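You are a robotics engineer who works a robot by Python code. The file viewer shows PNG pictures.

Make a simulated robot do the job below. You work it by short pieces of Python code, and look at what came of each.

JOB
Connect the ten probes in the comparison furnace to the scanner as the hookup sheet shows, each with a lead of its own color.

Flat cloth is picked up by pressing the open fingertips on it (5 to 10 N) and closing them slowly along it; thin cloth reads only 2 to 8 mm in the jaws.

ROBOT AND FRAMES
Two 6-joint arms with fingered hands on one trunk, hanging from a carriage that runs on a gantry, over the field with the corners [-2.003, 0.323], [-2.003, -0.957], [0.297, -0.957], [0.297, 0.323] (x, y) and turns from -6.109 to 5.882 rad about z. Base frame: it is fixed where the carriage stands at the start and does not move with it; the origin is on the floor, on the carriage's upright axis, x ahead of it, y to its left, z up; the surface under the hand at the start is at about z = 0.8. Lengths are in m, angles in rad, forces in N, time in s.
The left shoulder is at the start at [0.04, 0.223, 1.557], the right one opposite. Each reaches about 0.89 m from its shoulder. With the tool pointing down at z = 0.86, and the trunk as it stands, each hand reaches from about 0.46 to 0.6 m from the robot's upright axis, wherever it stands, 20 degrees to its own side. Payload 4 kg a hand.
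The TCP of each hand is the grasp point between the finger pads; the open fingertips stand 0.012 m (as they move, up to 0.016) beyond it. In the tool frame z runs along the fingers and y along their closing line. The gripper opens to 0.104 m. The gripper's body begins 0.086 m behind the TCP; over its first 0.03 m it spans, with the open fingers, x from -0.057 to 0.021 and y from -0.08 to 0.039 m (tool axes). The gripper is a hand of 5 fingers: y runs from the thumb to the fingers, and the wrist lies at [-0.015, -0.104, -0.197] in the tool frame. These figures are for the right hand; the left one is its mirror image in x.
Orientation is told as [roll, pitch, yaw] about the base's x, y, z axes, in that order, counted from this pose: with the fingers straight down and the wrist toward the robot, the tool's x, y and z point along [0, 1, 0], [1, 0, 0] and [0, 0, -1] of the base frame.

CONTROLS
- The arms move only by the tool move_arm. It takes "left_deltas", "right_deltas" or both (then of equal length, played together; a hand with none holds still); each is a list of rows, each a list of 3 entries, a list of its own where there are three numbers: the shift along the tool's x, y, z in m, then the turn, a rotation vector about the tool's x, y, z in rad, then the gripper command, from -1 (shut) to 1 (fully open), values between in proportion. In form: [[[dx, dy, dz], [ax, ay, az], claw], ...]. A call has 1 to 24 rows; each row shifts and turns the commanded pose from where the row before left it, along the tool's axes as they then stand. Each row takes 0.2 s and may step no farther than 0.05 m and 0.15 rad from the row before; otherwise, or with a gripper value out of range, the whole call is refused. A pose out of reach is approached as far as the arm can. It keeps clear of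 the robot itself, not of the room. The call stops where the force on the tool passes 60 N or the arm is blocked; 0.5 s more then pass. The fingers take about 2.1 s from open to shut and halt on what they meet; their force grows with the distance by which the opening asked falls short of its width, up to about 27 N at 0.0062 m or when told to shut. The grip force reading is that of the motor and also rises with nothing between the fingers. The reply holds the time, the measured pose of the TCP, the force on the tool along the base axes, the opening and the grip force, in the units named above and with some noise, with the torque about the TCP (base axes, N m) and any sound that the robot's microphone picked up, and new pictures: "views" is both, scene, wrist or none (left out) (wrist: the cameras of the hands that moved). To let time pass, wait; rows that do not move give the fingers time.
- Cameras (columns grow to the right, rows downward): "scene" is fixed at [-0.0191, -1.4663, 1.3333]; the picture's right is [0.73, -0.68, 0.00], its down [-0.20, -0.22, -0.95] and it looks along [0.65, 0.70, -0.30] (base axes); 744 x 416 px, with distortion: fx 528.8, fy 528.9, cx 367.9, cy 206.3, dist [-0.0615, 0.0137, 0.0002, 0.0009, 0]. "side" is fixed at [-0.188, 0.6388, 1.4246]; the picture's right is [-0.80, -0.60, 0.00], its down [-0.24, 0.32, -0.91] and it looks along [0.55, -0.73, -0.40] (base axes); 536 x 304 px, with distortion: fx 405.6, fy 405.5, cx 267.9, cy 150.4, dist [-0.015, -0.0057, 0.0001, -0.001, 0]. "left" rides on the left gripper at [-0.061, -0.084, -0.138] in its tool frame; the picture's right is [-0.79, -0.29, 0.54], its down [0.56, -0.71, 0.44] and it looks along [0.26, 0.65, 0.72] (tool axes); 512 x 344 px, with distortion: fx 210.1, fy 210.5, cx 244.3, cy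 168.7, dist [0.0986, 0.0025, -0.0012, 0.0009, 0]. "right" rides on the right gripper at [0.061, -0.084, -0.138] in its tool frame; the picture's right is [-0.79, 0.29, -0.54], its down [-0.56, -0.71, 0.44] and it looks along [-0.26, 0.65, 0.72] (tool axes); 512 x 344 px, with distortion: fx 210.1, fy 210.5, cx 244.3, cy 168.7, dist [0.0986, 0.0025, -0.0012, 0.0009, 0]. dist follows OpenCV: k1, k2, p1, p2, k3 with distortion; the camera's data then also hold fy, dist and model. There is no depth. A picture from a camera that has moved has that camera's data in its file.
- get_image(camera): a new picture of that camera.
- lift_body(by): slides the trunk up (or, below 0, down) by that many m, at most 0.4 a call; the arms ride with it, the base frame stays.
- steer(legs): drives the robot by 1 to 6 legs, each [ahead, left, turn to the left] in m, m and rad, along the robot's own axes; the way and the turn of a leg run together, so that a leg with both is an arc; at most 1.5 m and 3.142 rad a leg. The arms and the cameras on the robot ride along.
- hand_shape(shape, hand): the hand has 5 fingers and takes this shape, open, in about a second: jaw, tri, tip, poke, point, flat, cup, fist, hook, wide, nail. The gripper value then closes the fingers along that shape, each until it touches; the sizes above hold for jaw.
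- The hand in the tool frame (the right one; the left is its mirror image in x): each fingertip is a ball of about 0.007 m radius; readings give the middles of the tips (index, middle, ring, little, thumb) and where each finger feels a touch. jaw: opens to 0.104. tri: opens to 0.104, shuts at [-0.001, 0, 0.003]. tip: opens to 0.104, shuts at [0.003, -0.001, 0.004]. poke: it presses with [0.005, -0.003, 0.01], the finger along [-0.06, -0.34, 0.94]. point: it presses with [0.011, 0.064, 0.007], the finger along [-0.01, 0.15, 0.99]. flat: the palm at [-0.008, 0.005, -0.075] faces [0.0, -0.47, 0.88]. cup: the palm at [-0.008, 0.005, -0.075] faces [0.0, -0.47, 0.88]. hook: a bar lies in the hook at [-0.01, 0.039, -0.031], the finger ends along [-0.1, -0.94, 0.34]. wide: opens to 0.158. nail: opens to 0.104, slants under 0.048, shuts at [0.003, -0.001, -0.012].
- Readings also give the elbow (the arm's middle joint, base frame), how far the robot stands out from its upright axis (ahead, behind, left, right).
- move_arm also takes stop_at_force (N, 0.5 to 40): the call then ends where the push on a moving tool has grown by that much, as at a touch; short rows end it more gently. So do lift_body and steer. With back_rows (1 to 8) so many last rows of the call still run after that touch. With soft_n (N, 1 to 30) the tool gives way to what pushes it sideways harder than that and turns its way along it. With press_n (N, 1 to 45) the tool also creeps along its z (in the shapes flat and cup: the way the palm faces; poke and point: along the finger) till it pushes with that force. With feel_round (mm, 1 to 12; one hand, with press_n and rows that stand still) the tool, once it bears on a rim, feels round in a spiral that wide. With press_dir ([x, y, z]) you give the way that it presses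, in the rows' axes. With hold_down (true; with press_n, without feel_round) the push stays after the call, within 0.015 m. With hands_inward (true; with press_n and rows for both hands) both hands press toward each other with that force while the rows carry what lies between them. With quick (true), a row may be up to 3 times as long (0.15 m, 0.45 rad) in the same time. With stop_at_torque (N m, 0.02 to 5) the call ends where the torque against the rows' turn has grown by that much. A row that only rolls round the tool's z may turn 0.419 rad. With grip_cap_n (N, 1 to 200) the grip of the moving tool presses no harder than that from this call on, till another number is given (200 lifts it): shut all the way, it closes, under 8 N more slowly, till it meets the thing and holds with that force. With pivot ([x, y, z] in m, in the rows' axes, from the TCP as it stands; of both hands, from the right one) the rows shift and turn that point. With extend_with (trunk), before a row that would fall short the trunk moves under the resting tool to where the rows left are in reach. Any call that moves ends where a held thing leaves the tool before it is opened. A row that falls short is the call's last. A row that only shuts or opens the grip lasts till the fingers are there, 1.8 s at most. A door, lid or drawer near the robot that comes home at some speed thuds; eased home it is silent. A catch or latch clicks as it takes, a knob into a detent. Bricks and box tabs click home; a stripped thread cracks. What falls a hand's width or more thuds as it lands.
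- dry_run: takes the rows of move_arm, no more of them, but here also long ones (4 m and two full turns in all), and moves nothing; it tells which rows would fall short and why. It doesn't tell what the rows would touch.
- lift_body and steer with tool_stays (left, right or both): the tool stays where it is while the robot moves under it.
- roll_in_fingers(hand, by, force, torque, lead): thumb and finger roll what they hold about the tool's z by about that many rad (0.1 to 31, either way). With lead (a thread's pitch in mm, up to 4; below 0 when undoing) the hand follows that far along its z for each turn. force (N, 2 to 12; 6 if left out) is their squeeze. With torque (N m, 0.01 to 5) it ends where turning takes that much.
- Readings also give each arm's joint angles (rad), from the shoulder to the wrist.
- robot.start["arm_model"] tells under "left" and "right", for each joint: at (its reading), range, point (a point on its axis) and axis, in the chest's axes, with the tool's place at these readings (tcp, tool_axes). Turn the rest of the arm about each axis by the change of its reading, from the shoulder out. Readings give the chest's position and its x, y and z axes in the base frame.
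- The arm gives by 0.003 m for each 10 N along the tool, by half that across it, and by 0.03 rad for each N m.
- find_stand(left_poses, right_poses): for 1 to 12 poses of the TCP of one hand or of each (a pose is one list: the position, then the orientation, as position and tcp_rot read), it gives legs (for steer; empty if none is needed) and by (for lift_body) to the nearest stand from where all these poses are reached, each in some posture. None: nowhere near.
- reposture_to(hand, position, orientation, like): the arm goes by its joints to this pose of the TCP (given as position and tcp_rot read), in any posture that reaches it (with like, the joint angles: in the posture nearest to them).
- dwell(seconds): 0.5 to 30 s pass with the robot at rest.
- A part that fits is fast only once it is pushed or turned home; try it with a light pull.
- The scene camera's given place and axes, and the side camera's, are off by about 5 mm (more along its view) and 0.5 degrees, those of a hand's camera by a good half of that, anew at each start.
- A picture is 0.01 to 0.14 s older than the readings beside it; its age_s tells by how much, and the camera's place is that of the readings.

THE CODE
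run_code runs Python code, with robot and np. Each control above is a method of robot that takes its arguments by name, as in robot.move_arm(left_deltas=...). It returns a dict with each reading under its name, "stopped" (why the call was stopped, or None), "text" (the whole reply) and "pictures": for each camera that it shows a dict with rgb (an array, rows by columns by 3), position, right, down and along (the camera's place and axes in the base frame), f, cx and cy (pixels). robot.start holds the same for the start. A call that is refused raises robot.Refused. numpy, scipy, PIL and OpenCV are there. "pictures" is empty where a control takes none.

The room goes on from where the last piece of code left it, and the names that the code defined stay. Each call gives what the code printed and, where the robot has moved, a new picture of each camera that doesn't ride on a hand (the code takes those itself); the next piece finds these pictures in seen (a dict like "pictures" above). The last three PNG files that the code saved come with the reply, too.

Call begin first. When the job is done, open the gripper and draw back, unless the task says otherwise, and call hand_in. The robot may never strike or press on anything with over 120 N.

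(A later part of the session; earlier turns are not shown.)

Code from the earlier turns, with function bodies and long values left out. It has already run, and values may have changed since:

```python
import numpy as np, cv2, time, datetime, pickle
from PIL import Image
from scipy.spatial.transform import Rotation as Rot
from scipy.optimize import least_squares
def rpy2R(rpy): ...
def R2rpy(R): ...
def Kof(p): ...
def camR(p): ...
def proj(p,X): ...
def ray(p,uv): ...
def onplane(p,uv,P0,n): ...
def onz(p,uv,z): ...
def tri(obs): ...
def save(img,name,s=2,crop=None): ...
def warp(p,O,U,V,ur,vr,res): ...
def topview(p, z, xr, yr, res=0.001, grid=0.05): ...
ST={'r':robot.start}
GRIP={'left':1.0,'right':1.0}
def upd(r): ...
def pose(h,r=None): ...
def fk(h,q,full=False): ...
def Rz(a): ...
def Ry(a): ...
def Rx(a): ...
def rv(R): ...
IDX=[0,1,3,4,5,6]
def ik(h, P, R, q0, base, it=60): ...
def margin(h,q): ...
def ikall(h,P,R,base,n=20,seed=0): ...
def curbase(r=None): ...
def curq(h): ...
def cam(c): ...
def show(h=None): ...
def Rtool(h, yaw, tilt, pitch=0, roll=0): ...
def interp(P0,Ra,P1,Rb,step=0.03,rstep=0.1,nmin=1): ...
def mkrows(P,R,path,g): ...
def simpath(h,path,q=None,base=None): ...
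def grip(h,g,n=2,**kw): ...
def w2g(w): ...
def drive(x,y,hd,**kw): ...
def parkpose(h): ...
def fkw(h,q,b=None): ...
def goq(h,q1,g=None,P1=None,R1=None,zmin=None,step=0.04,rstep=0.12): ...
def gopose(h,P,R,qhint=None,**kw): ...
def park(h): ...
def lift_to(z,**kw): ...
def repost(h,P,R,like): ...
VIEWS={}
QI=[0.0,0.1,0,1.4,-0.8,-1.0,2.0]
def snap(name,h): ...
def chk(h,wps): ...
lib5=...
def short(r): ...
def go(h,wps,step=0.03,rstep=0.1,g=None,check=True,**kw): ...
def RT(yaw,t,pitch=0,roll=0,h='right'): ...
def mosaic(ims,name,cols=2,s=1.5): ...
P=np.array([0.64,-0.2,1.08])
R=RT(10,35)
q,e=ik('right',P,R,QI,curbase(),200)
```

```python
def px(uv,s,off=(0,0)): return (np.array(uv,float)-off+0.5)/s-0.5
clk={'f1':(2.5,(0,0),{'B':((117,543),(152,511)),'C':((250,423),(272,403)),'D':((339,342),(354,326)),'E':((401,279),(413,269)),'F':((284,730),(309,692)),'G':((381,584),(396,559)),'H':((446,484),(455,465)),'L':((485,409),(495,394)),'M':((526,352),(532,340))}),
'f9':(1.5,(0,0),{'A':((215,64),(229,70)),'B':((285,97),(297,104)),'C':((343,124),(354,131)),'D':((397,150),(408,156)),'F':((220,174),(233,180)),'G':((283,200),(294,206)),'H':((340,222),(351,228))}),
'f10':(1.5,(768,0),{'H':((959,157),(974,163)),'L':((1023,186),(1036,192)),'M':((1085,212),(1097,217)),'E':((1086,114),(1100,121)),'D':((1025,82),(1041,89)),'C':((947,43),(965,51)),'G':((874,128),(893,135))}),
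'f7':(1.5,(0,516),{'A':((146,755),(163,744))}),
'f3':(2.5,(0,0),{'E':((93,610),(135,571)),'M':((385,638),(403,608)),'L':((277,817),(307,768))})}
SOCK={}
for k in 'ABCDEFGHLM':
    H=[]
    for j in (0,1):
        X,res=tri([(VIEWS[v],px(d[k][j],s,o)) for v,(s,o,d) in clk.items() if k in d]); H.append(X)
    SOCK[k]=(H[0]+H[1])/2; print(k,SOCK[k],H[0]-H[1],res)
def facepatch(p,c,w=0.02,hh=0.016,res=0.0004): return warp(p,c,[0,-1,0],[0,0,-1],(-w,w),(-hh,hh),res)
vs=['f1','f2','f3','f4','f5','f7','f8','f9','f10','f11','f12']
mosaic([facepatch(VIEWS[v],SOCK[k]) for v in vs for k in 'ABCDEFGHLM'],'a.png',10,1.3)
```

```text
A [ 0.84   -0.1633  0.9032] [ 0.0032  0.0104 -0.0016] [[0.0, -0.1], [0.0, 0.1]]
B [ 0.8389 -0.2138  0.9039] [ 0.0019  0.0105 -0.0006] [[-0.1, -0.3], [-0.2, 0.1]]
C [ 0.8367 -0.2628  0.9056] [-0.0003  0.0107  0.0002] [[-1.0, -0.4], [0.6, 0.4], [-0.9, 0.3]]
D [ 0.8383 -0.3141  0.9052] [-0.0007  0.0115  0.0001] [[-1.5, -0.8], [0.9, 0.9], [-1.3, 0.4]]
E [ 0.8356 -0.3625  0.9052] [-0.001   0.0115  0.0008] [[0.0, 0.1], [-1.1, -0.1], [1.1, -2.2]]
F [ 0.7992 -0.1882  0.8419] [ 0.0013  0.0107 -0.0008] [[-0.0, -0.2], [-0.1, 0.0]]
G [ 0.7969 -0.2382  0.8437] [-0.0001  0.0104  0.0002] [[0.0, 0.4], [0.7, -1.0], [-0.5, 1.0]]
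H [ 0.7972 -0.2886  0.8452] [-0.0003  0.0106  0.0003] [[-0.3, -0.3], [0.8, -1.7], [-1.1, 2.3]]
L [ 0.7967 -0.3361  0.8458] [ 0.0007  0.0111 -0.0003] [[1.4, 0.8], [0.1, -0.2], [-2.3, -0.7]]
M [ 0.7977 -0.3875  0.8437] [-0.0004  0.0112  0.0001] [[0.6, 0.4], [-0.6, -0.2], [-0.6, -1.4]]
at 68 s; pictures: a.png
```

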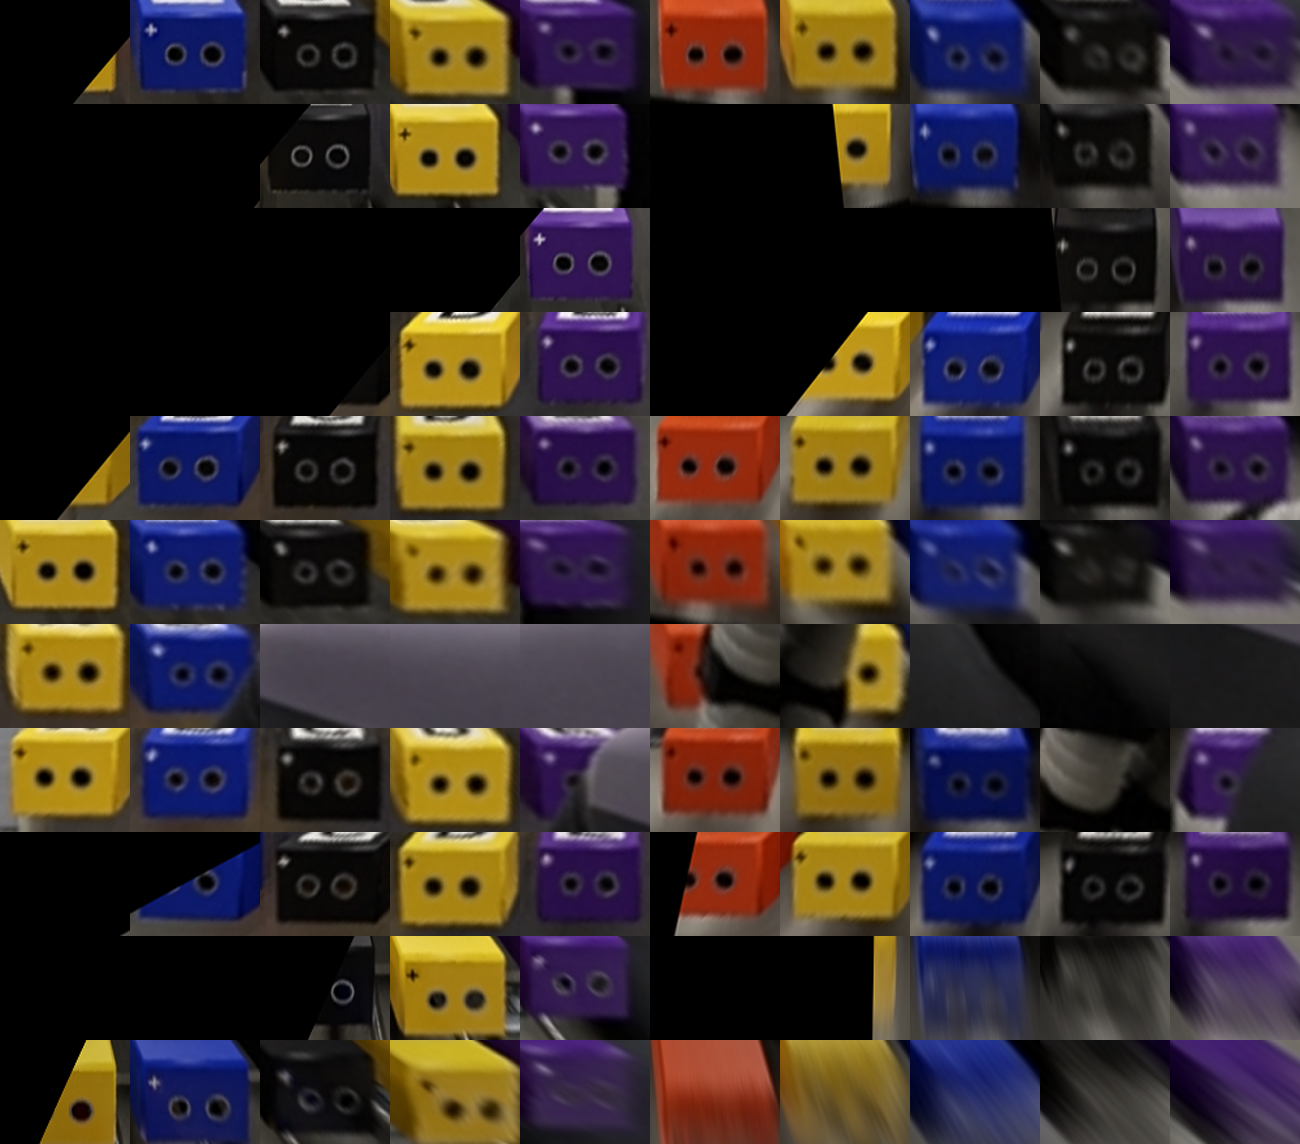

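```python
lib6=r'''
from scipy.ndimage import gaussian_filter
MOUNT={'left':np.zeros(6),'right':np.zeros(6)}
def corr(p,m=None,extra=None):
    # camera with corrected mount (offset in camera axes: 3 shift, 3 turn)
    m=MOUNT.get(p.get('cam'),np.zeros(6)) if m is None else m
    if extra is not None: m=m+extra
    Rc=camR(p).T; q=dict(p); q['position']=np.array(p['position'])+Rc@m[:3]
    Rn=Rc@Rot.from_rotvec(m[3:6]).as_matrix(); q['right'],q['down'],q['along']=Rn.T; return q
PITCH=0.0111
def holefit(p,c,rng=0.005,res=0.0002):
    w,hh=0.0115,0.0055
    big=warp(p,c,[0,-1,0],[0,0,-1],(-w-rng,w+rng),(-hh-rng,hh+rng),res).astype(np.float32)
    uv=proj(p,[c+np.array([0,a,b]) for a in(-.012,.012) for b in(-.006,.006)])
    if uv.min()<1 or uv[:,0].max()>p['rgb'].shape[1]-2 or uv[:,1].max()>p['rgb'].shape[0]-2: return None
    uu,vv=np.meshgrid(np.arange(-w,w,res),np.arange(-hh,hh,res))
    d1=np.hypot(uu+PITCH/2,vv); d2=np.hypot(uu-PITCH/2,vv)
    hole=((d1<0.0024)|(d2<0.0028)).astype(np.float32); ring=((d1<0.0031)|(d2<0.0035)).astype(np.float32)
    J=np.array([proj(p,c+np.array([0,-.001,0]))[0]-proj(p,c)[0],proj(p,c+np.array([0,0,-.001]))[0]-proj(p,c)[0]]).T
    sv=np.linalg.svd(J)[1]; sig=0.6/np.sqrt(sv[0]*sv[1])*0.001/res
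    B=np.array([gaussian_filter(hole,sig).ravel(),gaussian_filter(ring,sig).ravel()]).T; B-=B.mean(0)
    Q,_=np.linalg.qr(B); num=0;den=0; n=uu.size; ones=np.ones(uu.shape,np.float32)
    for ch in range(3):
        im=big[:,:,ch]-big[:,:,ch].mean()
        for k in range(2): num=num+cv2.matchTemplate(im,Q[:,k].reshape(uu.shape).astype(np.float32),cv2.TM_CCORR)**2
        s1=cv2.matchTemplate(im,ones,cv2.TM_CCORR); s2=cv2.matchTemplate(im*im,ones,cv2.TM_CCORR); den=den+s2-s1*s1/n
    sc=num/(den+1e-6); iy,ix=np.unravel_index(sc.argmax(),sc.shape)
    if iy in(0,sc.shape[0]-1) or ix in (0,sc.shape[1]-1): return None
    fx=0.5*(sc[iy,ix-1]-sc[iy,ix+1])/(sc[iy,ix-1]-2*sc[iy,ix]+sc[iy,ix+1]); fy=0.5*(sc[iy-1,ix]-sc[iy+1,ix])/(sc[iy-1,ix]-2*sc[iy,ix]+sc[iy+1,ix])
    X=c+np.array([0,-((ix+fx)*res-rng),-((iy+fy)*res-rng)])
    return proj(p,X)[0],float(sc.max()),float(sv[1]),X-c
def detect(vs,keys,minsc=0.6,minres=0.4,rng=0.005):
    obs=[]
    for v in vs:
        p=corr(VIEWS[v])
        for k in keys:
            if (SOCK[k]-p['position'])@p['along']<0.03 or p['position'][0]>SOCK[k][0]-0.02: continue
            f=holefit(p,SOCK[k],rng)
            if f and f[1]>minsc and f[2]>minres: obs.append((v,k,f[0],f[1]))
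    return obs
def bundle(obs,sp=0.0003,sr=0.001,spx=0.25,fit=True):
    vs=sorted({o[0] for o in obs}); ks=sorted({o[1] for o in obs}); cams=sorted({VIEWS[v]['cam'] for v in vs})
    x0=np.r_[np.concatenate([MOUNT[c] for c in cams]),np.concatenate([SOCK[k] for k in ks]),np.zeros(6*len(vs))]
    nc=6*len(cams); nk=3*len(ks); byv={v:[o for o in obs if o[0]==v] for v in vs}
    def f(x):
        S=x[nc:nc+nk].reshape(-1,3); E=x[nc+nk:].reshape(-1,6); r=[]
        for i,v in enumerate(vs):
            c=cams.index(VIEWS[v]['cam']); p=corr(VIEWS[v],x[6*c:6*c+6],E[i])
            r.append(((proj(p,[S[ks.index(o[1])] for o in byv[v]])-np.array([o[2] for o in byv[v]]))/spx).ravel())
        r.append((E/np.array([sp]*3+[sr]*3)).ravel())
        r.append((x[:nc].reshape(-1,6)/np.array([.003]*3+[.006]*3)).ravel() if fit else (x[:nc]-x0[:nc])/1e-5)
        return np.concatenate(r)
    s=least_squares(f,x0,x_scale=0.001,loss='soft_l1',f_scale=1.5); x=s.x
    C=np.sqrt(np.diag(np.linalg.inv(s.jac.T@s.jac)))
    rr=s.fun[:2*len(obs)]*spx; print('n',len(obs),'rms px',np.sqrt(np.mean(rr**2)),'max',np.abs(rr).max())
    for i,c in enumerate(cams): MOUNT[c]=x[6*i:6*i+6].copy(); print(c,MOUNT[c],'sd',C[6*i:6*i+6])
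    for i,k in enumerate(ks): SOCK[k]=x[nc+3*i:nc+3*i+3].copy(); print(k,SOCK[k],'sd',C[nc+3*i:nc+3*i+3],sum(o[1]==k for o in obs))
    E=x[nc+nk:].reshape(-1,6); print('view err rms',np.sqrt((E**2).mean(0)))
    return dict(zip(vs,E))
'''
open('lib6.py','w').write(lib6); exec(lib6)
t0=time.time()
obs=detect(vs,'ABCDEFGHLM'); print([(o[0],o[1],round(o[3],2)) for o in obs])
E=bundle(obs); print(time.time()-t0)
for v in E: print(v,E[v])
```

```text
[('f1', 'B', 0.93), ('f1', 'C', 0.94), ('f1', 'D', 0.98), ('f1', 'E', 0.9), ('f1', 'F', 0.95), ('f1', 'G', 0.97), ('f1', 'H', 0.9), ('f1', 'L', 0.83), ('f2', 'C', 0.93), ('f2', 'D', 0.98), ('f2', 'E', 0.91), ('f2', 'H', 0.91), ('f2', 'L', 0.88), ('f2', 'M', 0.81), ('f3', 'E', 0.94), ('f3', 'L', 0.88), ('f3', 'M', 0.88), ('f4', 'D', 0.98), ('f4', 'E', 0.93), ('f4', 'H', 0.92), ('f4', 'L', 0.9), ('f4', 'M', 0.92), ('f5', 'B', 0.92), ('f5', 'C', 0.93), ('f5', 'D', 0.98), ('f5', 'E', 0.92), ('f5', 'F', 0.95), ('f5', 'G', 0.98), ('f5', 'H', 0.92), ('f5', 'L', 0.91), ('f5', 'M', 0.88), ('f7', 'A', 0.98), ('f7', 'B', 0.94), ('f7', 'C', 0.9), ('f7', 'D', 0.97), ('f7', 'F', 0.95), ('f7', 'G', 0.97), ('f8', 'A', 0.98), ('f8', 'B', 0.92), ('f9', 'A', 0.98), ('f9', 'B', 0.93), ('f9', 'C', 0.93), ('f9', 'D', 0.98), ('f9', 'F', 0.96), ('f9', 'G', 0.98), ('f9', 'H', 0.93), ('f10', 'C', 0.92), ('f10', 'D', 0.98), ('f10', 'E', 0.91), ('f10', 'G', 0.98), ('f10', 'H', 0.92), ('f10', 'L', 0.92), ('f10', 'M', 0.89), ('f11', 'D', 0.94), ('f11', 'E', 0.74), ('f12', 'B', 0.81), ('f12', 'C', 0.63)]
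n 57 rms px 0.06298687328946906 max 0.2296186571132921
right [-0.0008 -0.0018  0.0013 -0.0032  0.0015  0.0003] sd [0.0006 0.0006 0.0007 0.0017 0.0022 0.0018]
A [ 0.8371 -0.1637  0.9056] sd [0.0007 0.0005 0.0008] 3
B [ 0.8371 -0.2136  0.9054] sd [0.0005 0.0004 0.0007] 6
C [ 0.8369 -0.2635  0.9053] sd [0.0004 0.0004 0.0007] 7
D [ 0.837  -0.3135  0.9052] sd [0.0004 0.0004 0.0007] 8
E [ 0.8369 -0.3635  0.9051] sd [0.0004 0.0004 0.0006] 7
F [ 0.7972 -0.1883  0.8455] sd [0.0005 0.0004 0.0008] 4
G [ 0.7972 -0.2383  0.8454] sd [0.0005 0.0004 0.0007] 5
H [ 0.797  -0.2882  0.8454] sd [0.0004 0.0003 0.0007] 6
L [ 0.7967 -0.3381  0.8455] sd [0.0004 0.0003 0.0007] 6
M [ 0.7967 -0.388   0.8453] sd [0.0005 0.0003 0.0007] 5
view err rms [0.0004 0.0003 0.0001 0.0005 0.0009 0.0002]
6.041619062423706
f1 [-0.0004  0.0003  0.     -0.0006 -0.0009 -0.0002]
f10 [ 0.0001  0.0001 -0.     -0.0001  0.0002  0.    ]
f11 [-0.0001  0.0003  0.     -0.0004 -0.0001 -0.0002]
f12 [-0.0001 -0.0004 -0.0001  0.0005 -0.0003  0.0002]
f2 [ 0.001  -0.0001  0.0003  0.0003  0.0019 -0.    ]
f3 [-0.0001 -0.0006  0.0001  0.0009 -0.0002  0.0005]
f4 [-0.0004  0.0003 -0.0003 -0.0007 -0.0017 -0.0004]
f5 [ 0.0001  0.0001  0.     -0.0003  0.0003  0.0002]
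f7 [ 0.0004  0.0001 -0.0001 -0.0002  0.001   0.0001]
f8 [-0.     -0.      0.      0.     -0.0001 -0.    ]
f9 [ 0.     -0.0002  0.      0.0006  0.0001 -0.0001]
at 68 s; pictures: none, as the robot has not moved
```

```python
def evalq(h,P,R,b,q0):
    q,e=ik(h,P,R,q0,b,150); p,_,pts,_=fk(h,q,True)
    return q,e,margin(h,q),pts[3][2]+b[3]
QP=[-0.3,0.1,0,1.7,0.2,-0.8,0.3]
RP=[(0.78,-0.865),(0.685,-0.70),(0.618,-0.79),(0.545,-0.975),(0.553,-0.81),(0.538,-0.715),(0.535,-0.89),(0.463,-0.745),(0.447,-0.85),(0.405,-0.77)]
for b in [(0.22,-0.95,0,1.42),(0.22,-0.95,-0.25,1.42),(0.15,-0.95,-0.25,1.42)]:
    print(b)
    for p in RP:
        q,e,m,ez=evalq('left',(p[0],p[1],0.812),RT(-90,12,h='left'),b,QP); print('  ',p,np.round(q[IDX],2),'e %.3f m %.2f ez %.2f'%(e,m,ez))
    for p in [(0.81,-0.5,0.905),(0.81,-0.7,0.905),(0.81,-0.52,0.845),(0.81,-0.725,0.845)]:
        q,e,m,ez=evalq('left',p,RT(0,12,h='left'),b,QI); print('  I',p,np.round(q[IDX],2),'e %.3f m %.2f ez %.2f'%(e,m,ez))
```

```text
(0.22, -0.95, 0, 1.42)
   (0.78, -0.865) [ 0.28 -0.28  1.04 -0.15 -0.67  0.14] e 0.000 m 0.12 ez 1.11
   (0.685, -0.7) [-0.04  0.06  1.51  0.28 -0.83 -0.03] e 0.000 m 0.46 ez 1.08
   (0.618, -0.79) [-0.23 -0.2   1.68  0.05 -0.81 -0.06] e 0.000 m 0.20 ez 1.08
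   (0.545, -0.975) [-0.43 -0.4   1.66 -0.36 -0.59 -0.24] e 0.203 m 0.00 ez 1.12
   (0.553, -0.81) [-0.41 -0.29  1.8   0.03 -0.76 -0.15] e 0.000 m 0.11 ez 1.11
   (0.538, -0.715) [-0.45  0.02  1.86  0.26 -0.76 -0.04] e 0.000 m 0.43 ez 1.10
   (0.535, -0.89) [-0.46 -0.4   1.76 -0.13 -0.67 -0.25] e 0.077 m 0.00 ez 1.12
   (0.463, -0.745) [-0.65 -0.09  1.96  0.23 -0.68 -0.14] e 0.000 m 0.32 ez 1.13
   (0.447, -0.85) [-0.7  -0.4   1.93  0.09 -0.63 -0.41] e 0.035 m 0.00 ez 1.16
   (0.405, -0.77) [-0.8  -0.19  2.01  0.26 -0.6  -0.27] e 0.000 m 0.22 ez 1.16
  I (0.81, -0.5, 0.905) [ 0.51  0.13  0.89 -0.56 -1.22  1.74] e 0.000 m 0.53 ez 1.14
  I (0.81, -0.7, 0.905) [ 0.49 -0.22  0.89 -0.89 -1.36  1.92] e 0.000 m 0.18 ez 1.14
  I (0.81, -0.52, 0.845) [ 0.58  0.09  0.57 -0.67 -1.03  1.92] e 0.000 m 0.49 ez 1.15
  I (0.81, -0.725, 0.845) [ 0.58 -0.23  0.53 -0.95 -1.2   2.16] e 0.000 m 0.17 ez 1.16
(0.22, -0.95, -0.25, 1.42)
   (0.78, -0.865) [ 0.1  -0.08  1.3  -0.08 -0.73  0.34] e 0.000 m 0.32 ez 1.08
   (0.685, -0.7) [-0.29  0.29  1.65  0.28 -0.69  0.34] e 0.000 m 0.69 ez 1.09
   (0.618, -0.79) [-0.4  -0.01  1.78  0.01 -0.71  0.31] e 0.000 m 0.39 ez 1.09
   (0.545, -0.975) [-0.47 -0.4   1.67 -0.48 -0.52  0.18] e 0.114 m 0.00 ez 1.12
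   (0.553, -0.81) [-0.56 -0.14  1.87 -0.06 -0.64  0.24] e 0.000 m 0.26 ez 1.11
   (0.538, -0.715) [-0.67  0.18  1.89  0.1  -0.54  0.41] e 0.000 m 0.48 ez 1.14
   (0.535, -0.89) [-0.55 -0.4   1.81 -0.23 -0.58  0.13] e 0.006 m 0.00 ez 1.13
   (0.463, -0.745) [-0.83  0.    1.95  0.03 -0.44  0.3 ] e 0.000 m 0.32 ez 1.17
   (0.447, -0.85) [-0.8  -0.4   1.94 -0.06 -0.46 -0.02] e 0.000 m 0.01 ez 1.18
   (0.405, -0.77) [-0.95 -0.14  1.97  0.06 -0.35  0.13] e 0.000 m 0.20 ez 1.20
  I (0.81, -0.5, 0.905) [ 0.21  0.42  1.21 -0.27 -1.38  1.86] e 0.000 m 0.63 ez 1.12
  I (0.81, -0.7, 0.905) [ 0.31  0.    1.22 -0.67 -1.52  1.93] e 0.000 m 0.40 ez 1.10
  I (0.81, -0.52, 0.845) [ 0.27  0.33  0.98 -0.38 -1.21  1.94] e 0.000 m 0.73 ez 1.11
  I (0.81, -0.725, 0.845) [ 0.35 -0.04  0.95 -0.73 -1.37  2.08] e 0.000 m 0.36 ez 1.11
(0.15, -0.95, -0.25, 1.42)
   (0.78, -0.865) [ 0.33 -0.04  1.   -0.04 -0.66  0.34] e 0.000 m 0.37 ez 1.10
   (0.685, -0.7) [-0.07  0.29  1.46  0.34 -0.72  0.26] e 0.000 m 0.69 ez 1.09
   (0.618, -0.79) [-0.21  0.04  1.64  0.05 -0.75  0.32] e 0.000 m 0.44 ez 1.08
   (0.545, -0.975) [-0.28 -0.4   1.54 -0.5  -0.6   0.33] e 0.058 m 0.00 ez 1.11
   (0.553, -0.81) [-0.37 -0.07  1.76 -0.04 -0.72  0.29] e 0.000 m 0.33 ez 1.09
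   (0.538, -0.715) [-0.49  0.22  1.8   0.17 -0.63  0.39] e 0.000 m 0.62 ez 1.11
   (0.535, -0.89) [-0.36 -0.32  1.71 -0.24 -0.67  0.24] e 0.000 m 0.08 ez 1.10
   (0.463, -0.745) [-0.66  0.07  1.9   0.05 -0.57  0.35] e 0.000 m 0.47 ez 1.13
   (0.447, -0.85) [-0.62 -0.31  1.88 -0.13 -0.58  0.13] e 0.000 m 0.09 ez 1.14
   (0.405, -0.77) [-0.78 -0.08  1.95  0.01 -0.49  0.24] e 0.000 m 0.32 ez 1.16
  I (0.81, -0.5, 0.905) [ 0.51  0.37  0.78 -0.36 -1.21  1.83] e 0.000 m 0.75 ez 1.16
  I (0.81, -0.7, 0.905) [ 0.55  0.03  0.84 -0.66 -1.4   1.99] e 0.000 m 0.43 ez 1.14
  I (0.81, -0.52, 0.845) [ 0.64  0.31  0.36 -0.52 -0.96  2.01] e 0.000 m 0.33 ez 1.18
  I (0.81, -0.725, 0.845) [ 0.67 -0.    0.42 -0.74 -1.19  2.22] e 0.000 m 0.39 ez 1.17
at 68 s; pictures: none, as the robot has not moved
```

```python
def snap(name,h,settle=0.5):
    if settle: upd(robot.dwell(seconds=settle))
    p=cam(h); p['cam']=h; p['tcp']=pose(h); p['tips']=np.array(ST['r'][h+'_fingertips']); VIEWS[name]=p; return p
go('right',((0.66,-0.29,0.87),RT(20,12))); snap('p1','right')
go('right',((0.65,-0.27,0.86),RT(66,12))); snap('p2','right')
go('right',((0.68,-0.32,0.845),RT(66,0))); snap('p3','right')
go('right',((0.73,-0.31,0.845),RT(95,0))); snap('p4','right')
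go('right',((0.66,-0.27,0.88),RT(66,12)))
ims=[]
for v in ['p1','p2','p3','p4']:
    p=corr(VIEWS[v]); u=proj(p,[0.657,-0.245,0.81])[0].astype(int); print(v,u-50)
    a=np.pad(p['rgb'],((60,60),(60,60),(0,0)))[u[1]+10:u[1]+110,u[0]+10:u[0]+110]; ims.append(a)
mosaic(ims,'a.png',2,7)
mosaic([VIEWS[v] for v in ['p1','p2','p3','p4']],'b.png',2,1.3)
```

```text
p1 [139 226]
p2 [149 176]
p3 [ 70 200]
p4 [ 29 220]
at 77 s; pictures: scene, side, a.png, b.png
```

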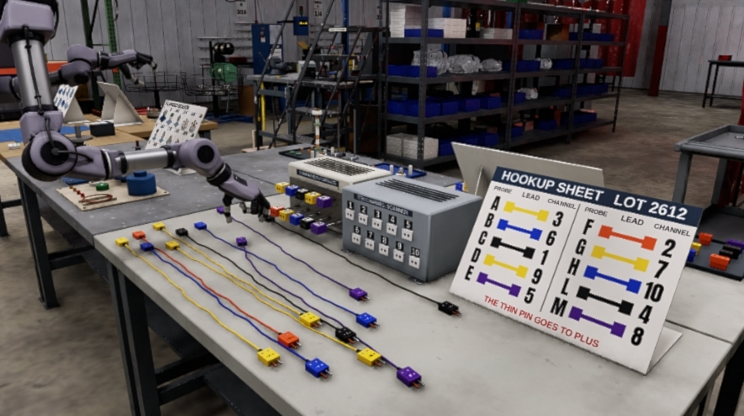

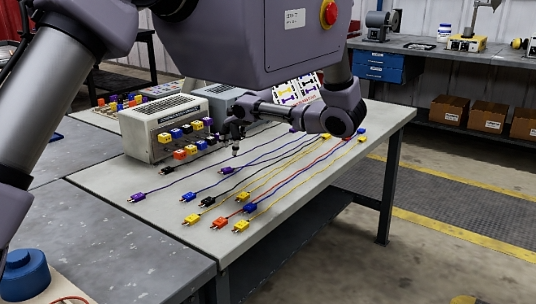

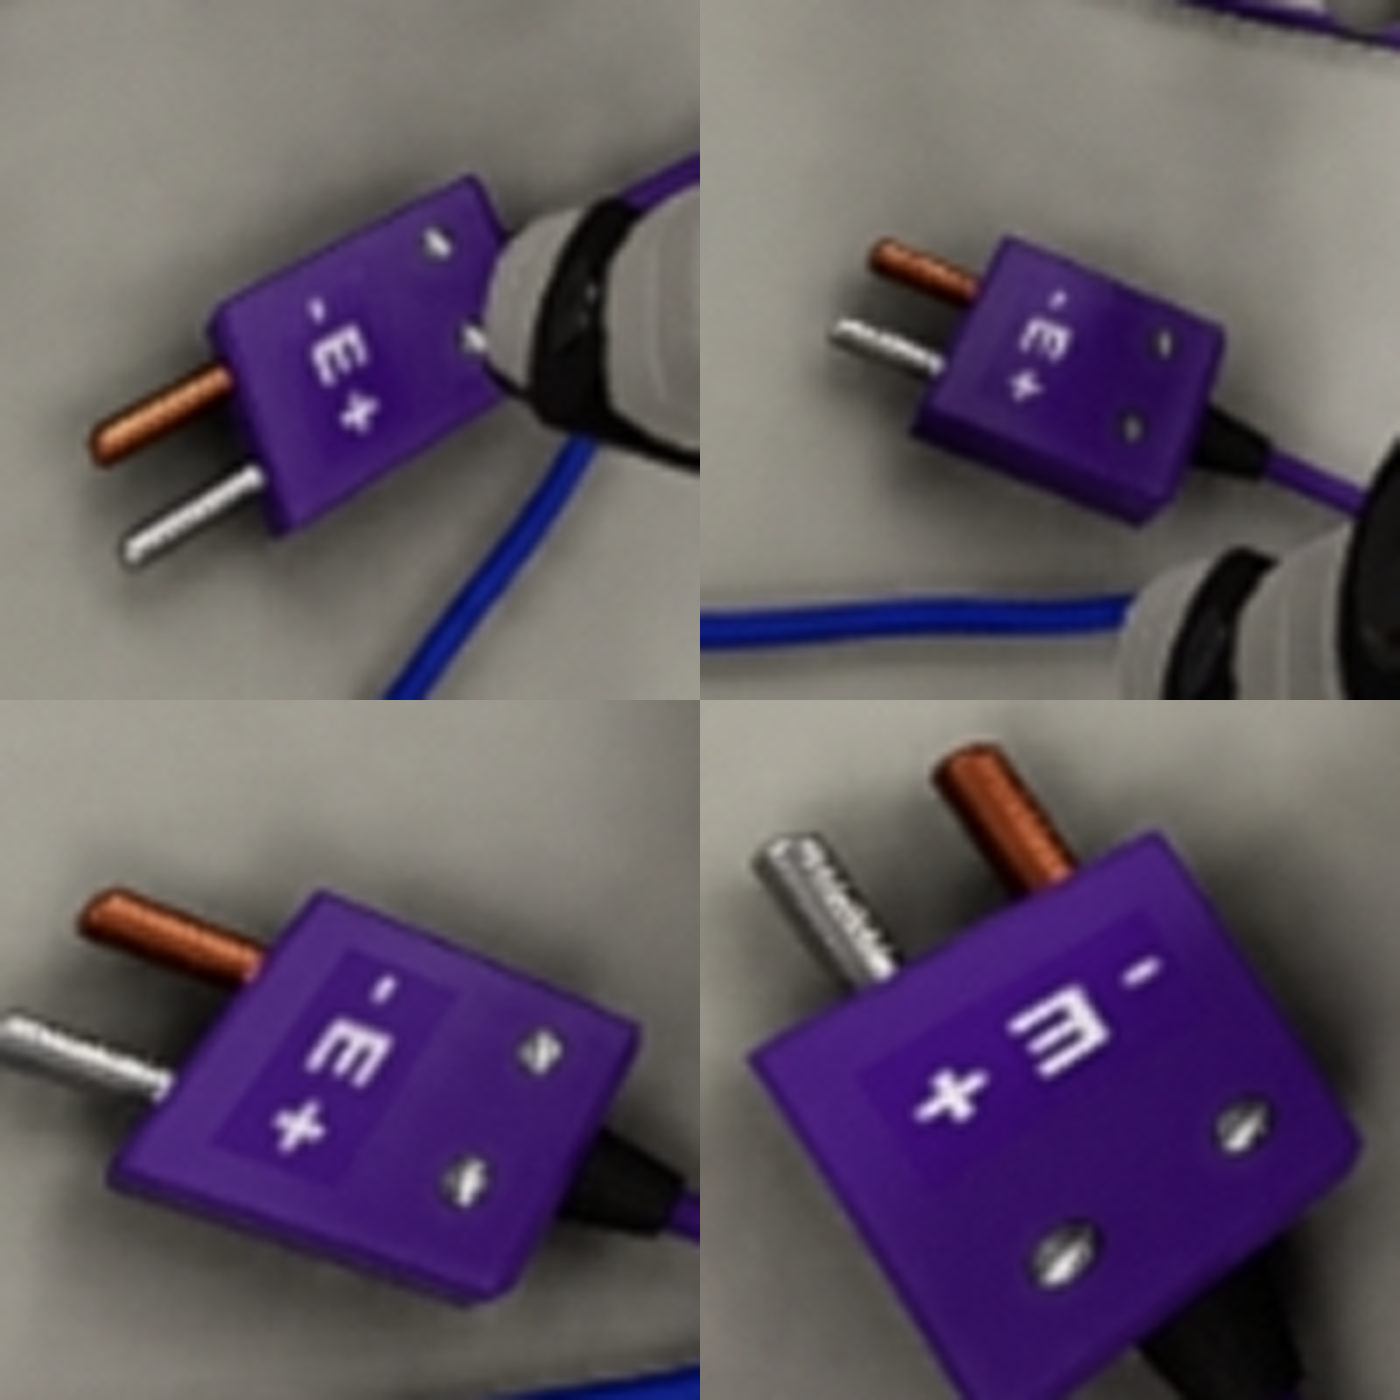

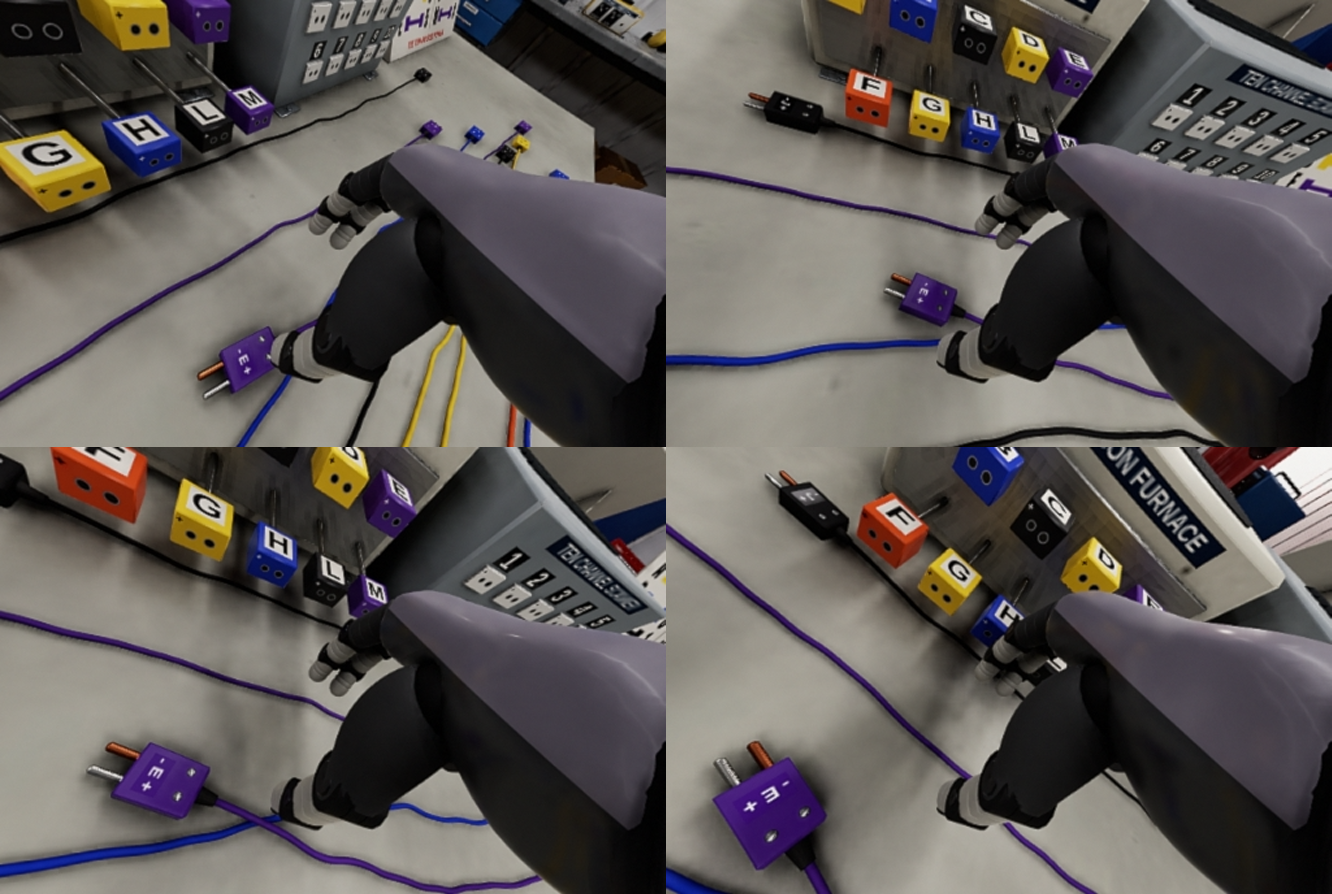

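```python
C={'p1':((139,226),(0,0),dict(plus=(360,412),minus=(317,309),sR=(435,243),ct=(97,448),st=(127,555),FR=(222,303),FL=(297,527),BR=(474,175))),
'p2':((149,176),(700,0),dict(plus=(1023,385),minus=(1059,298),sR=(1163,343),sL=(1131,428),ct=(873,255),st=(835,331),FR=(1006,238),FL=(922,405),BR=(1225,330),BL=(1163,500))),
'p3':((70,200),(0,700),dict(plus=(299,1125),minus=(385,990),sR=(540,1052),sL=(466,1182),ct=(88,908),FR=(322,890),FL=(108,1168),BR=(640,1025),BL=(510,1293))),
'p4':((29,220),(700,700),dict(plus=(952,1095),minus=(1142,971),sR=(1242,1128),sL=(1064,1258),ct=(962,755),st=(780,845),FR=(1157,828),FL=(748,1058)))}
PT={}
for k in ['plus','minus','sR','sL','ct','st','FR','FL','BR','BL']:
    PT[k],res=tri([(corr(VIEWS[v]),px(d[k],7,o)+c) for v,(c,o,d) in C.items() if k in d]); print(k,PT[k],res)
F=(PT['FR']+PT['FL'])/2; B=(PT['BR']+PT['BL'])/2; yaw=np.arctan2(*(F-B)[1::-1]); print(np.degrees(yaw),np.linalg.norm(F-B))
for k in PT: print(k,Rz(yaw).T@(PT[k]-F)*1000)
ims=[warp(corr(VIEWS[v]),[F[0],F[1],PT['plus'][2]],Rz(yaw)@[0,-1,0],Rz(yaw)@[-1,0,0],(-.025,.025),(-.025,.055),0.0002) for v in C]
ims+=[warp(corr(VIEWS[v]),[F[0],F[1],PT['ct'][2]],Rz(yaw)@[0,-1,0],Rz(yaw)@[-1,0,0],(-.025,.025),(-.025,.055),0.0002) for v in C]
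mosaic(ims,'a.png',4,1.4)
```

```text
plus [ 0.6521 -0.2413  0.8109] [[-0.0, 0.6], [0.8, 0.6], [-0.5, -1.4], [-0.1, 0.0]]
minus [ 0.6639 -0.2455  0.8111] [[0.3, 0.5], [0.5, 0.7], [-0.4, -1.6], [0.1, 0.0]]
sR [ 0.6582 -0.2602  0.8107] [[0.3, 0.6], [0.5, 0.6], [-0.3, -1.4], [0.3, -0.3]]
sL [ 0.6466 -0.2558  0.8108] [[0.7, 0.5], [-0.6, -1.1], [-0.6, 0.2]]
ct [ 0.672  -0.2214  0.8041] [[-0.2, 0.9], [0.6, 0.5], [0.0, -1.4], [0.0, 0.1]]
st [ 0.6616 -0.2175  0.804 ] [[-0.2, 0.5], [0.4, 0.2], [0.4, -0.5]]
FR [ 0.6728 -0.2383  0.8106] [[-0.3, 1.0], [0.8, 0.3], [-0.6, -1.2], [0.3, 0.5]]
FL [ 0.6493 -0.229   0.8113] [[-0.5, 1.2], [1.2, 0.6], [0.1, -1.5], [-0.3, -0.2]]
BR [ 0.6606 -0.2694  0.8107] [[-0.0, 0.4], [0.5, 0.4], [-0.2, -1.0]]
BL [ 0.6372 -0.2604  0.8118] [[1.3, 0.6], [-1.9, -0.8]]
68.71218258903451 0.03353961938836534
plus [-10.4346   5.5921  -0.0026]
minus [-9.9826 -6.9126  0.2009]
sR [-25.7848  -7.0271  -0.279 ]
sL [-25.8417   5.4043  -0.1727]
ct [15.3483 -5.7792 -6.875 ]
st [15.2766  5.3788 -6.9194]
FR [ -0.0448 -12.6777  -0.3109]
FL [ 0.0448 12.6777  0.3109]
BR [-33.4963 -12.5401  -0.2023]
BL [-33.5798  12.5401   0.8505]
at 77 s; pictures: a.png
```

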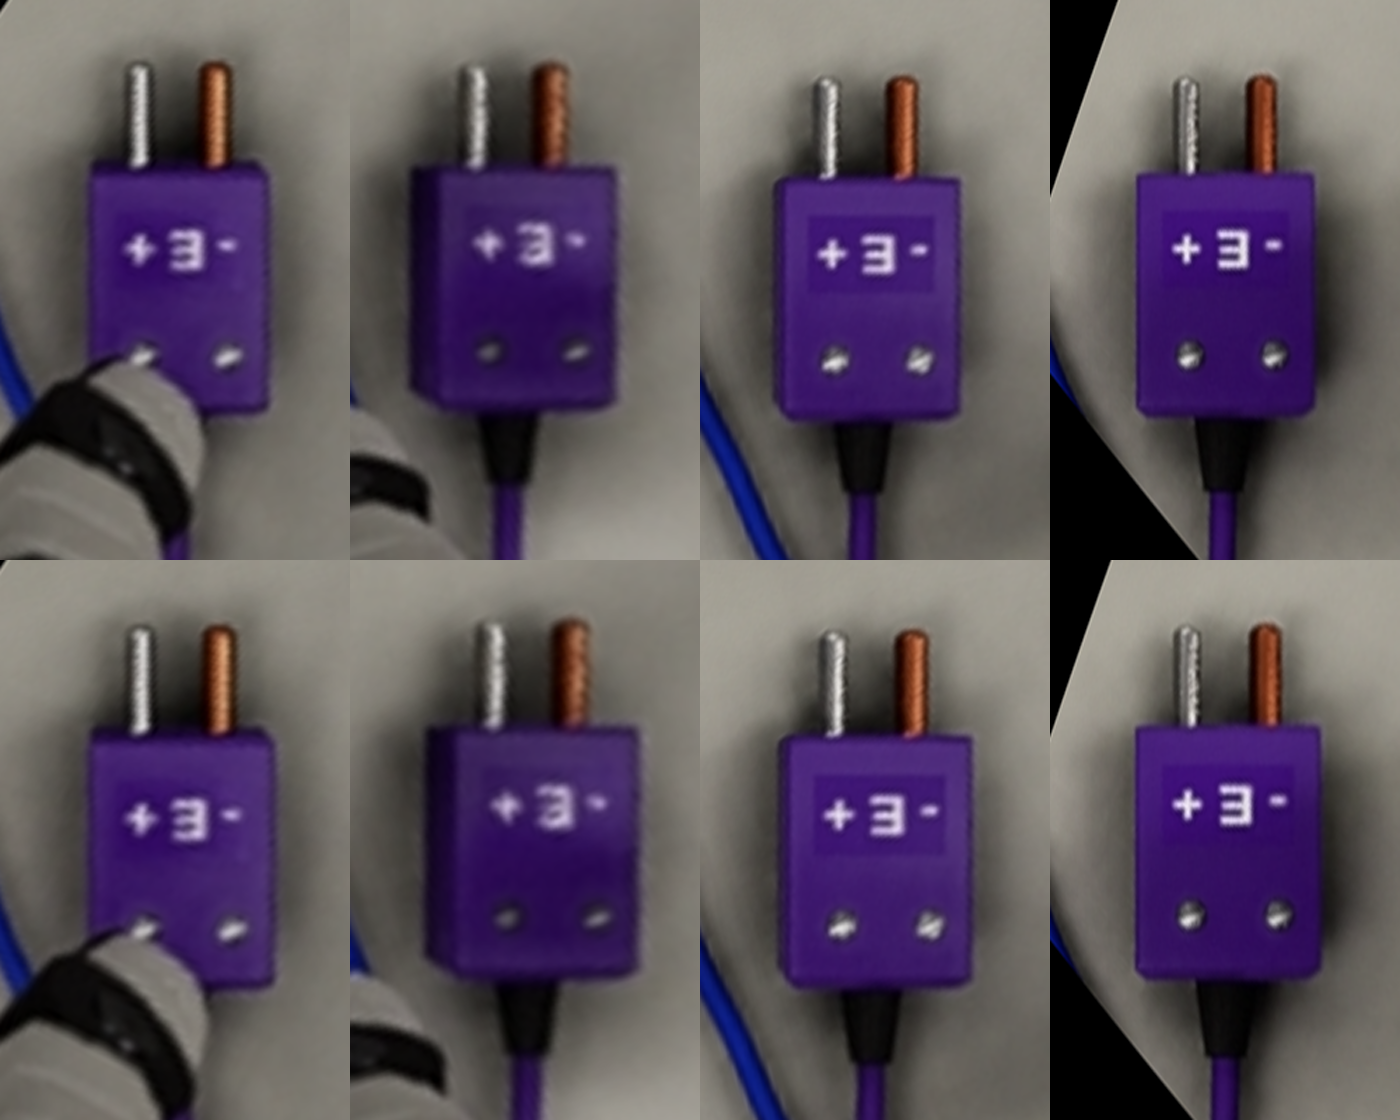

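```python
t0=time.time(); L=[]
for i in range(8):
    p=cam('right'); L.append(np.r_[p['position'],rv(camR(p).T@camR(VIEWS['p2']))])
print(np.array(L)); print(time.time()-t0)
L=[]
for i in range(5):
    r=upd(robot.dwell(seconds=0.5)); L.append(np.r_[r['right_position'],r['right_tcp_rot'],r['right_joint angles']])
print(np.array(L))
obs=detect(vs+['p1','p2','p3','p4'],'ABCDEFGHLM')
for k in ['plus','minus','sR','sL','ct']:
    SOCK['_'+k]=PT[k]
    obs+=[(v,'_'+k,px(d[k],7,o)+c,1) for v,(c,o,d) in C.items() if k in d]
E=bundle(obs,spx=0.15)
for v in E: print(v,E[v])
```

```text
[[ 0.5955 -0.2076  1.0273  0.0087  0.0019 -0.0006]
 [ 0.5955 -0.2076  1.0273  0.0087  0.0019 -0.0006]
 [ 0.5955 -0.2076  1.0273  0.0087  0.0019 -0.0006]
 [ 0.5955 -0.2076  1.0273  0.0087  0.0019 -0.0006]
 [ 0.5955 -0.2076  1.0273  0.0087  0.0019 -0.0006]
 [ 0.5955 -0.2076  1.0273  0.0087  0.0019 -0.0006]
 [ 0.5955 -0.2076  1.0273  0.0087  0.0019 -0.0006]
 [ 0.5955 -0.2076  1.0273  0.0087  0.0019 -0.0006]]
6.083395957946777
[[ 0.6606 -0.2701  0.8799  0.211   0.004  -0.417  -0.166   0.353   0.      1.71    0.195  -0.88    0.592 ]
 [ 0.6606 -0.2702  0.8799  0.211   0.004  -0.417  -0.166   0.353   0.      1.71    0.195  -0.88    0.592 ]
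 [ 0.6606 -0.2702  0.8799  0.211   0.004  -0.417  -0.166   0.353   0.      1.71    0.195  -0.88    0.592 ]
 [ 0.6606 -0.2702  0.8799  0.211   0.004  -0.417  -0.166   0.353   0.      1.71    0.195  -0.88    0.592 ]
 [ 0.6606 -0.2702  0.8799  0.211   0.004  -0.417  -0.166   0.353   0.      1.71    0.195  -0.88    0.592 ]]
n 98 rms px 0.08288653776274112 max 0.4841239461266582
right [-0.0003 -0.002   0.0009 -0.0029  0.0005 -0.0003] sd [0.0003 0.0004 0.0006 0.0012 0.0012 0.0015]
A [ 0.8369 -0.1637  0.9058] sd [0.0005 0.0004 0.0006] 3
B [ 0.8369 -0.2136  0.9057] sd [0.0004 0.0004 0.0006] 6
C [ 0.8368 -0.2636  0.9056] sd [0.0003 0.0003 0.0005] 9
D [ 0.8368 -0.3136  0.9056] sd [0.0003 0.0003 0.0005] 11
E [ 0.8367 -0.3636  0.9055] sd [0.0003 0.0003 0.0005] 10
F [ 0.7969 -0.1884  0.8457] sd [0.0004 0.0003 0.0006] 7
G [ 0.797  -0.2384  0.8457] sd [0.0003 0.0003 0.0005] 9
H [ 0.7968 -0.2884  0.8457] sd [0.0003 0.0003 0.0005] 9
L [ 0.7966 -0.3383  0.8458] sd [0.0003 0.0002 0.0005] 9
M [ 0.7965 -0.3883  0.8457] sd [0.0004 0.0003 0.0005] 6
_ct [ 0.6716 -0.2213  0.8063] sd [0.0003 0.0003 0.0009] 4
_minus [ 0.6636 -0.2452  0.813 ] sd [0.0003 0.0003 0.0008] 4
_plus [ 0.6518 -0.2411  0.8129] sd [0.0003 0.0003 0.0008] 4
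_sL [ 0.6466 -0.2556  0.8121] sd [0.0003 0.0003 0.0009] 3
_sR [ 0.6579 -0.2598  0.8127] sd [0.0003 0.0003 0.0009] 4
view err rms [0.0003 0.0004 0.0003 0.0007 0.0008 0.0006]
f1 [-0.0005  0.0002  0.0001 -0.0004 -0.0009 -0.0001]
f10 [ 0.0002  0.0002 -0.0001 -0.0003  0.0005 -0.0003]
f11 [-0.      0.0003  0.     -0.0005  0.     -0.0002]
f12 [-0.0002 -0.0004 -0.      0.0005 -0.0004  0.0001]
f2 [ 0.0009 -0.0002  0.0003  0.0005  0.0021  0.0001]
f3 [-0.0002 -0.0009  0.0001  0.0012 -0.0003  0.0006]
f4 [-0.0005  0.0002 -0.0003 -0.0004 -0.0018 -0.0005]
f5 [ 0.      0.0001  0.     -0.0002  0.0002  0.0001]
f7 [ 0.0005  0.0002 -0.0003 -0.0002  0.001   0.0001]
f8 [-0.0001  0.0001  0.0001 -0.0003 -0.0003 -0.0001]
f9 [ 0.     -0.0001  0.0001  0.0004  0.0002 -0.0006]
p1 [-0.0001  0.0006  0.0006 -0.0016  0.0004 -0.0003]
p2 [ 0.0003  0.0001  0.0003 -0.0005 -0.0003 -0.001 ]
p3 [-0.0002 -0.0009 -0.0005  0.0013 -0.0003  0.001 ]
p4 [ 0.0001 -0.0003 -0.0008  0.0005  0.0002  0.0016]
at 80 s; pictures: scene, side
```

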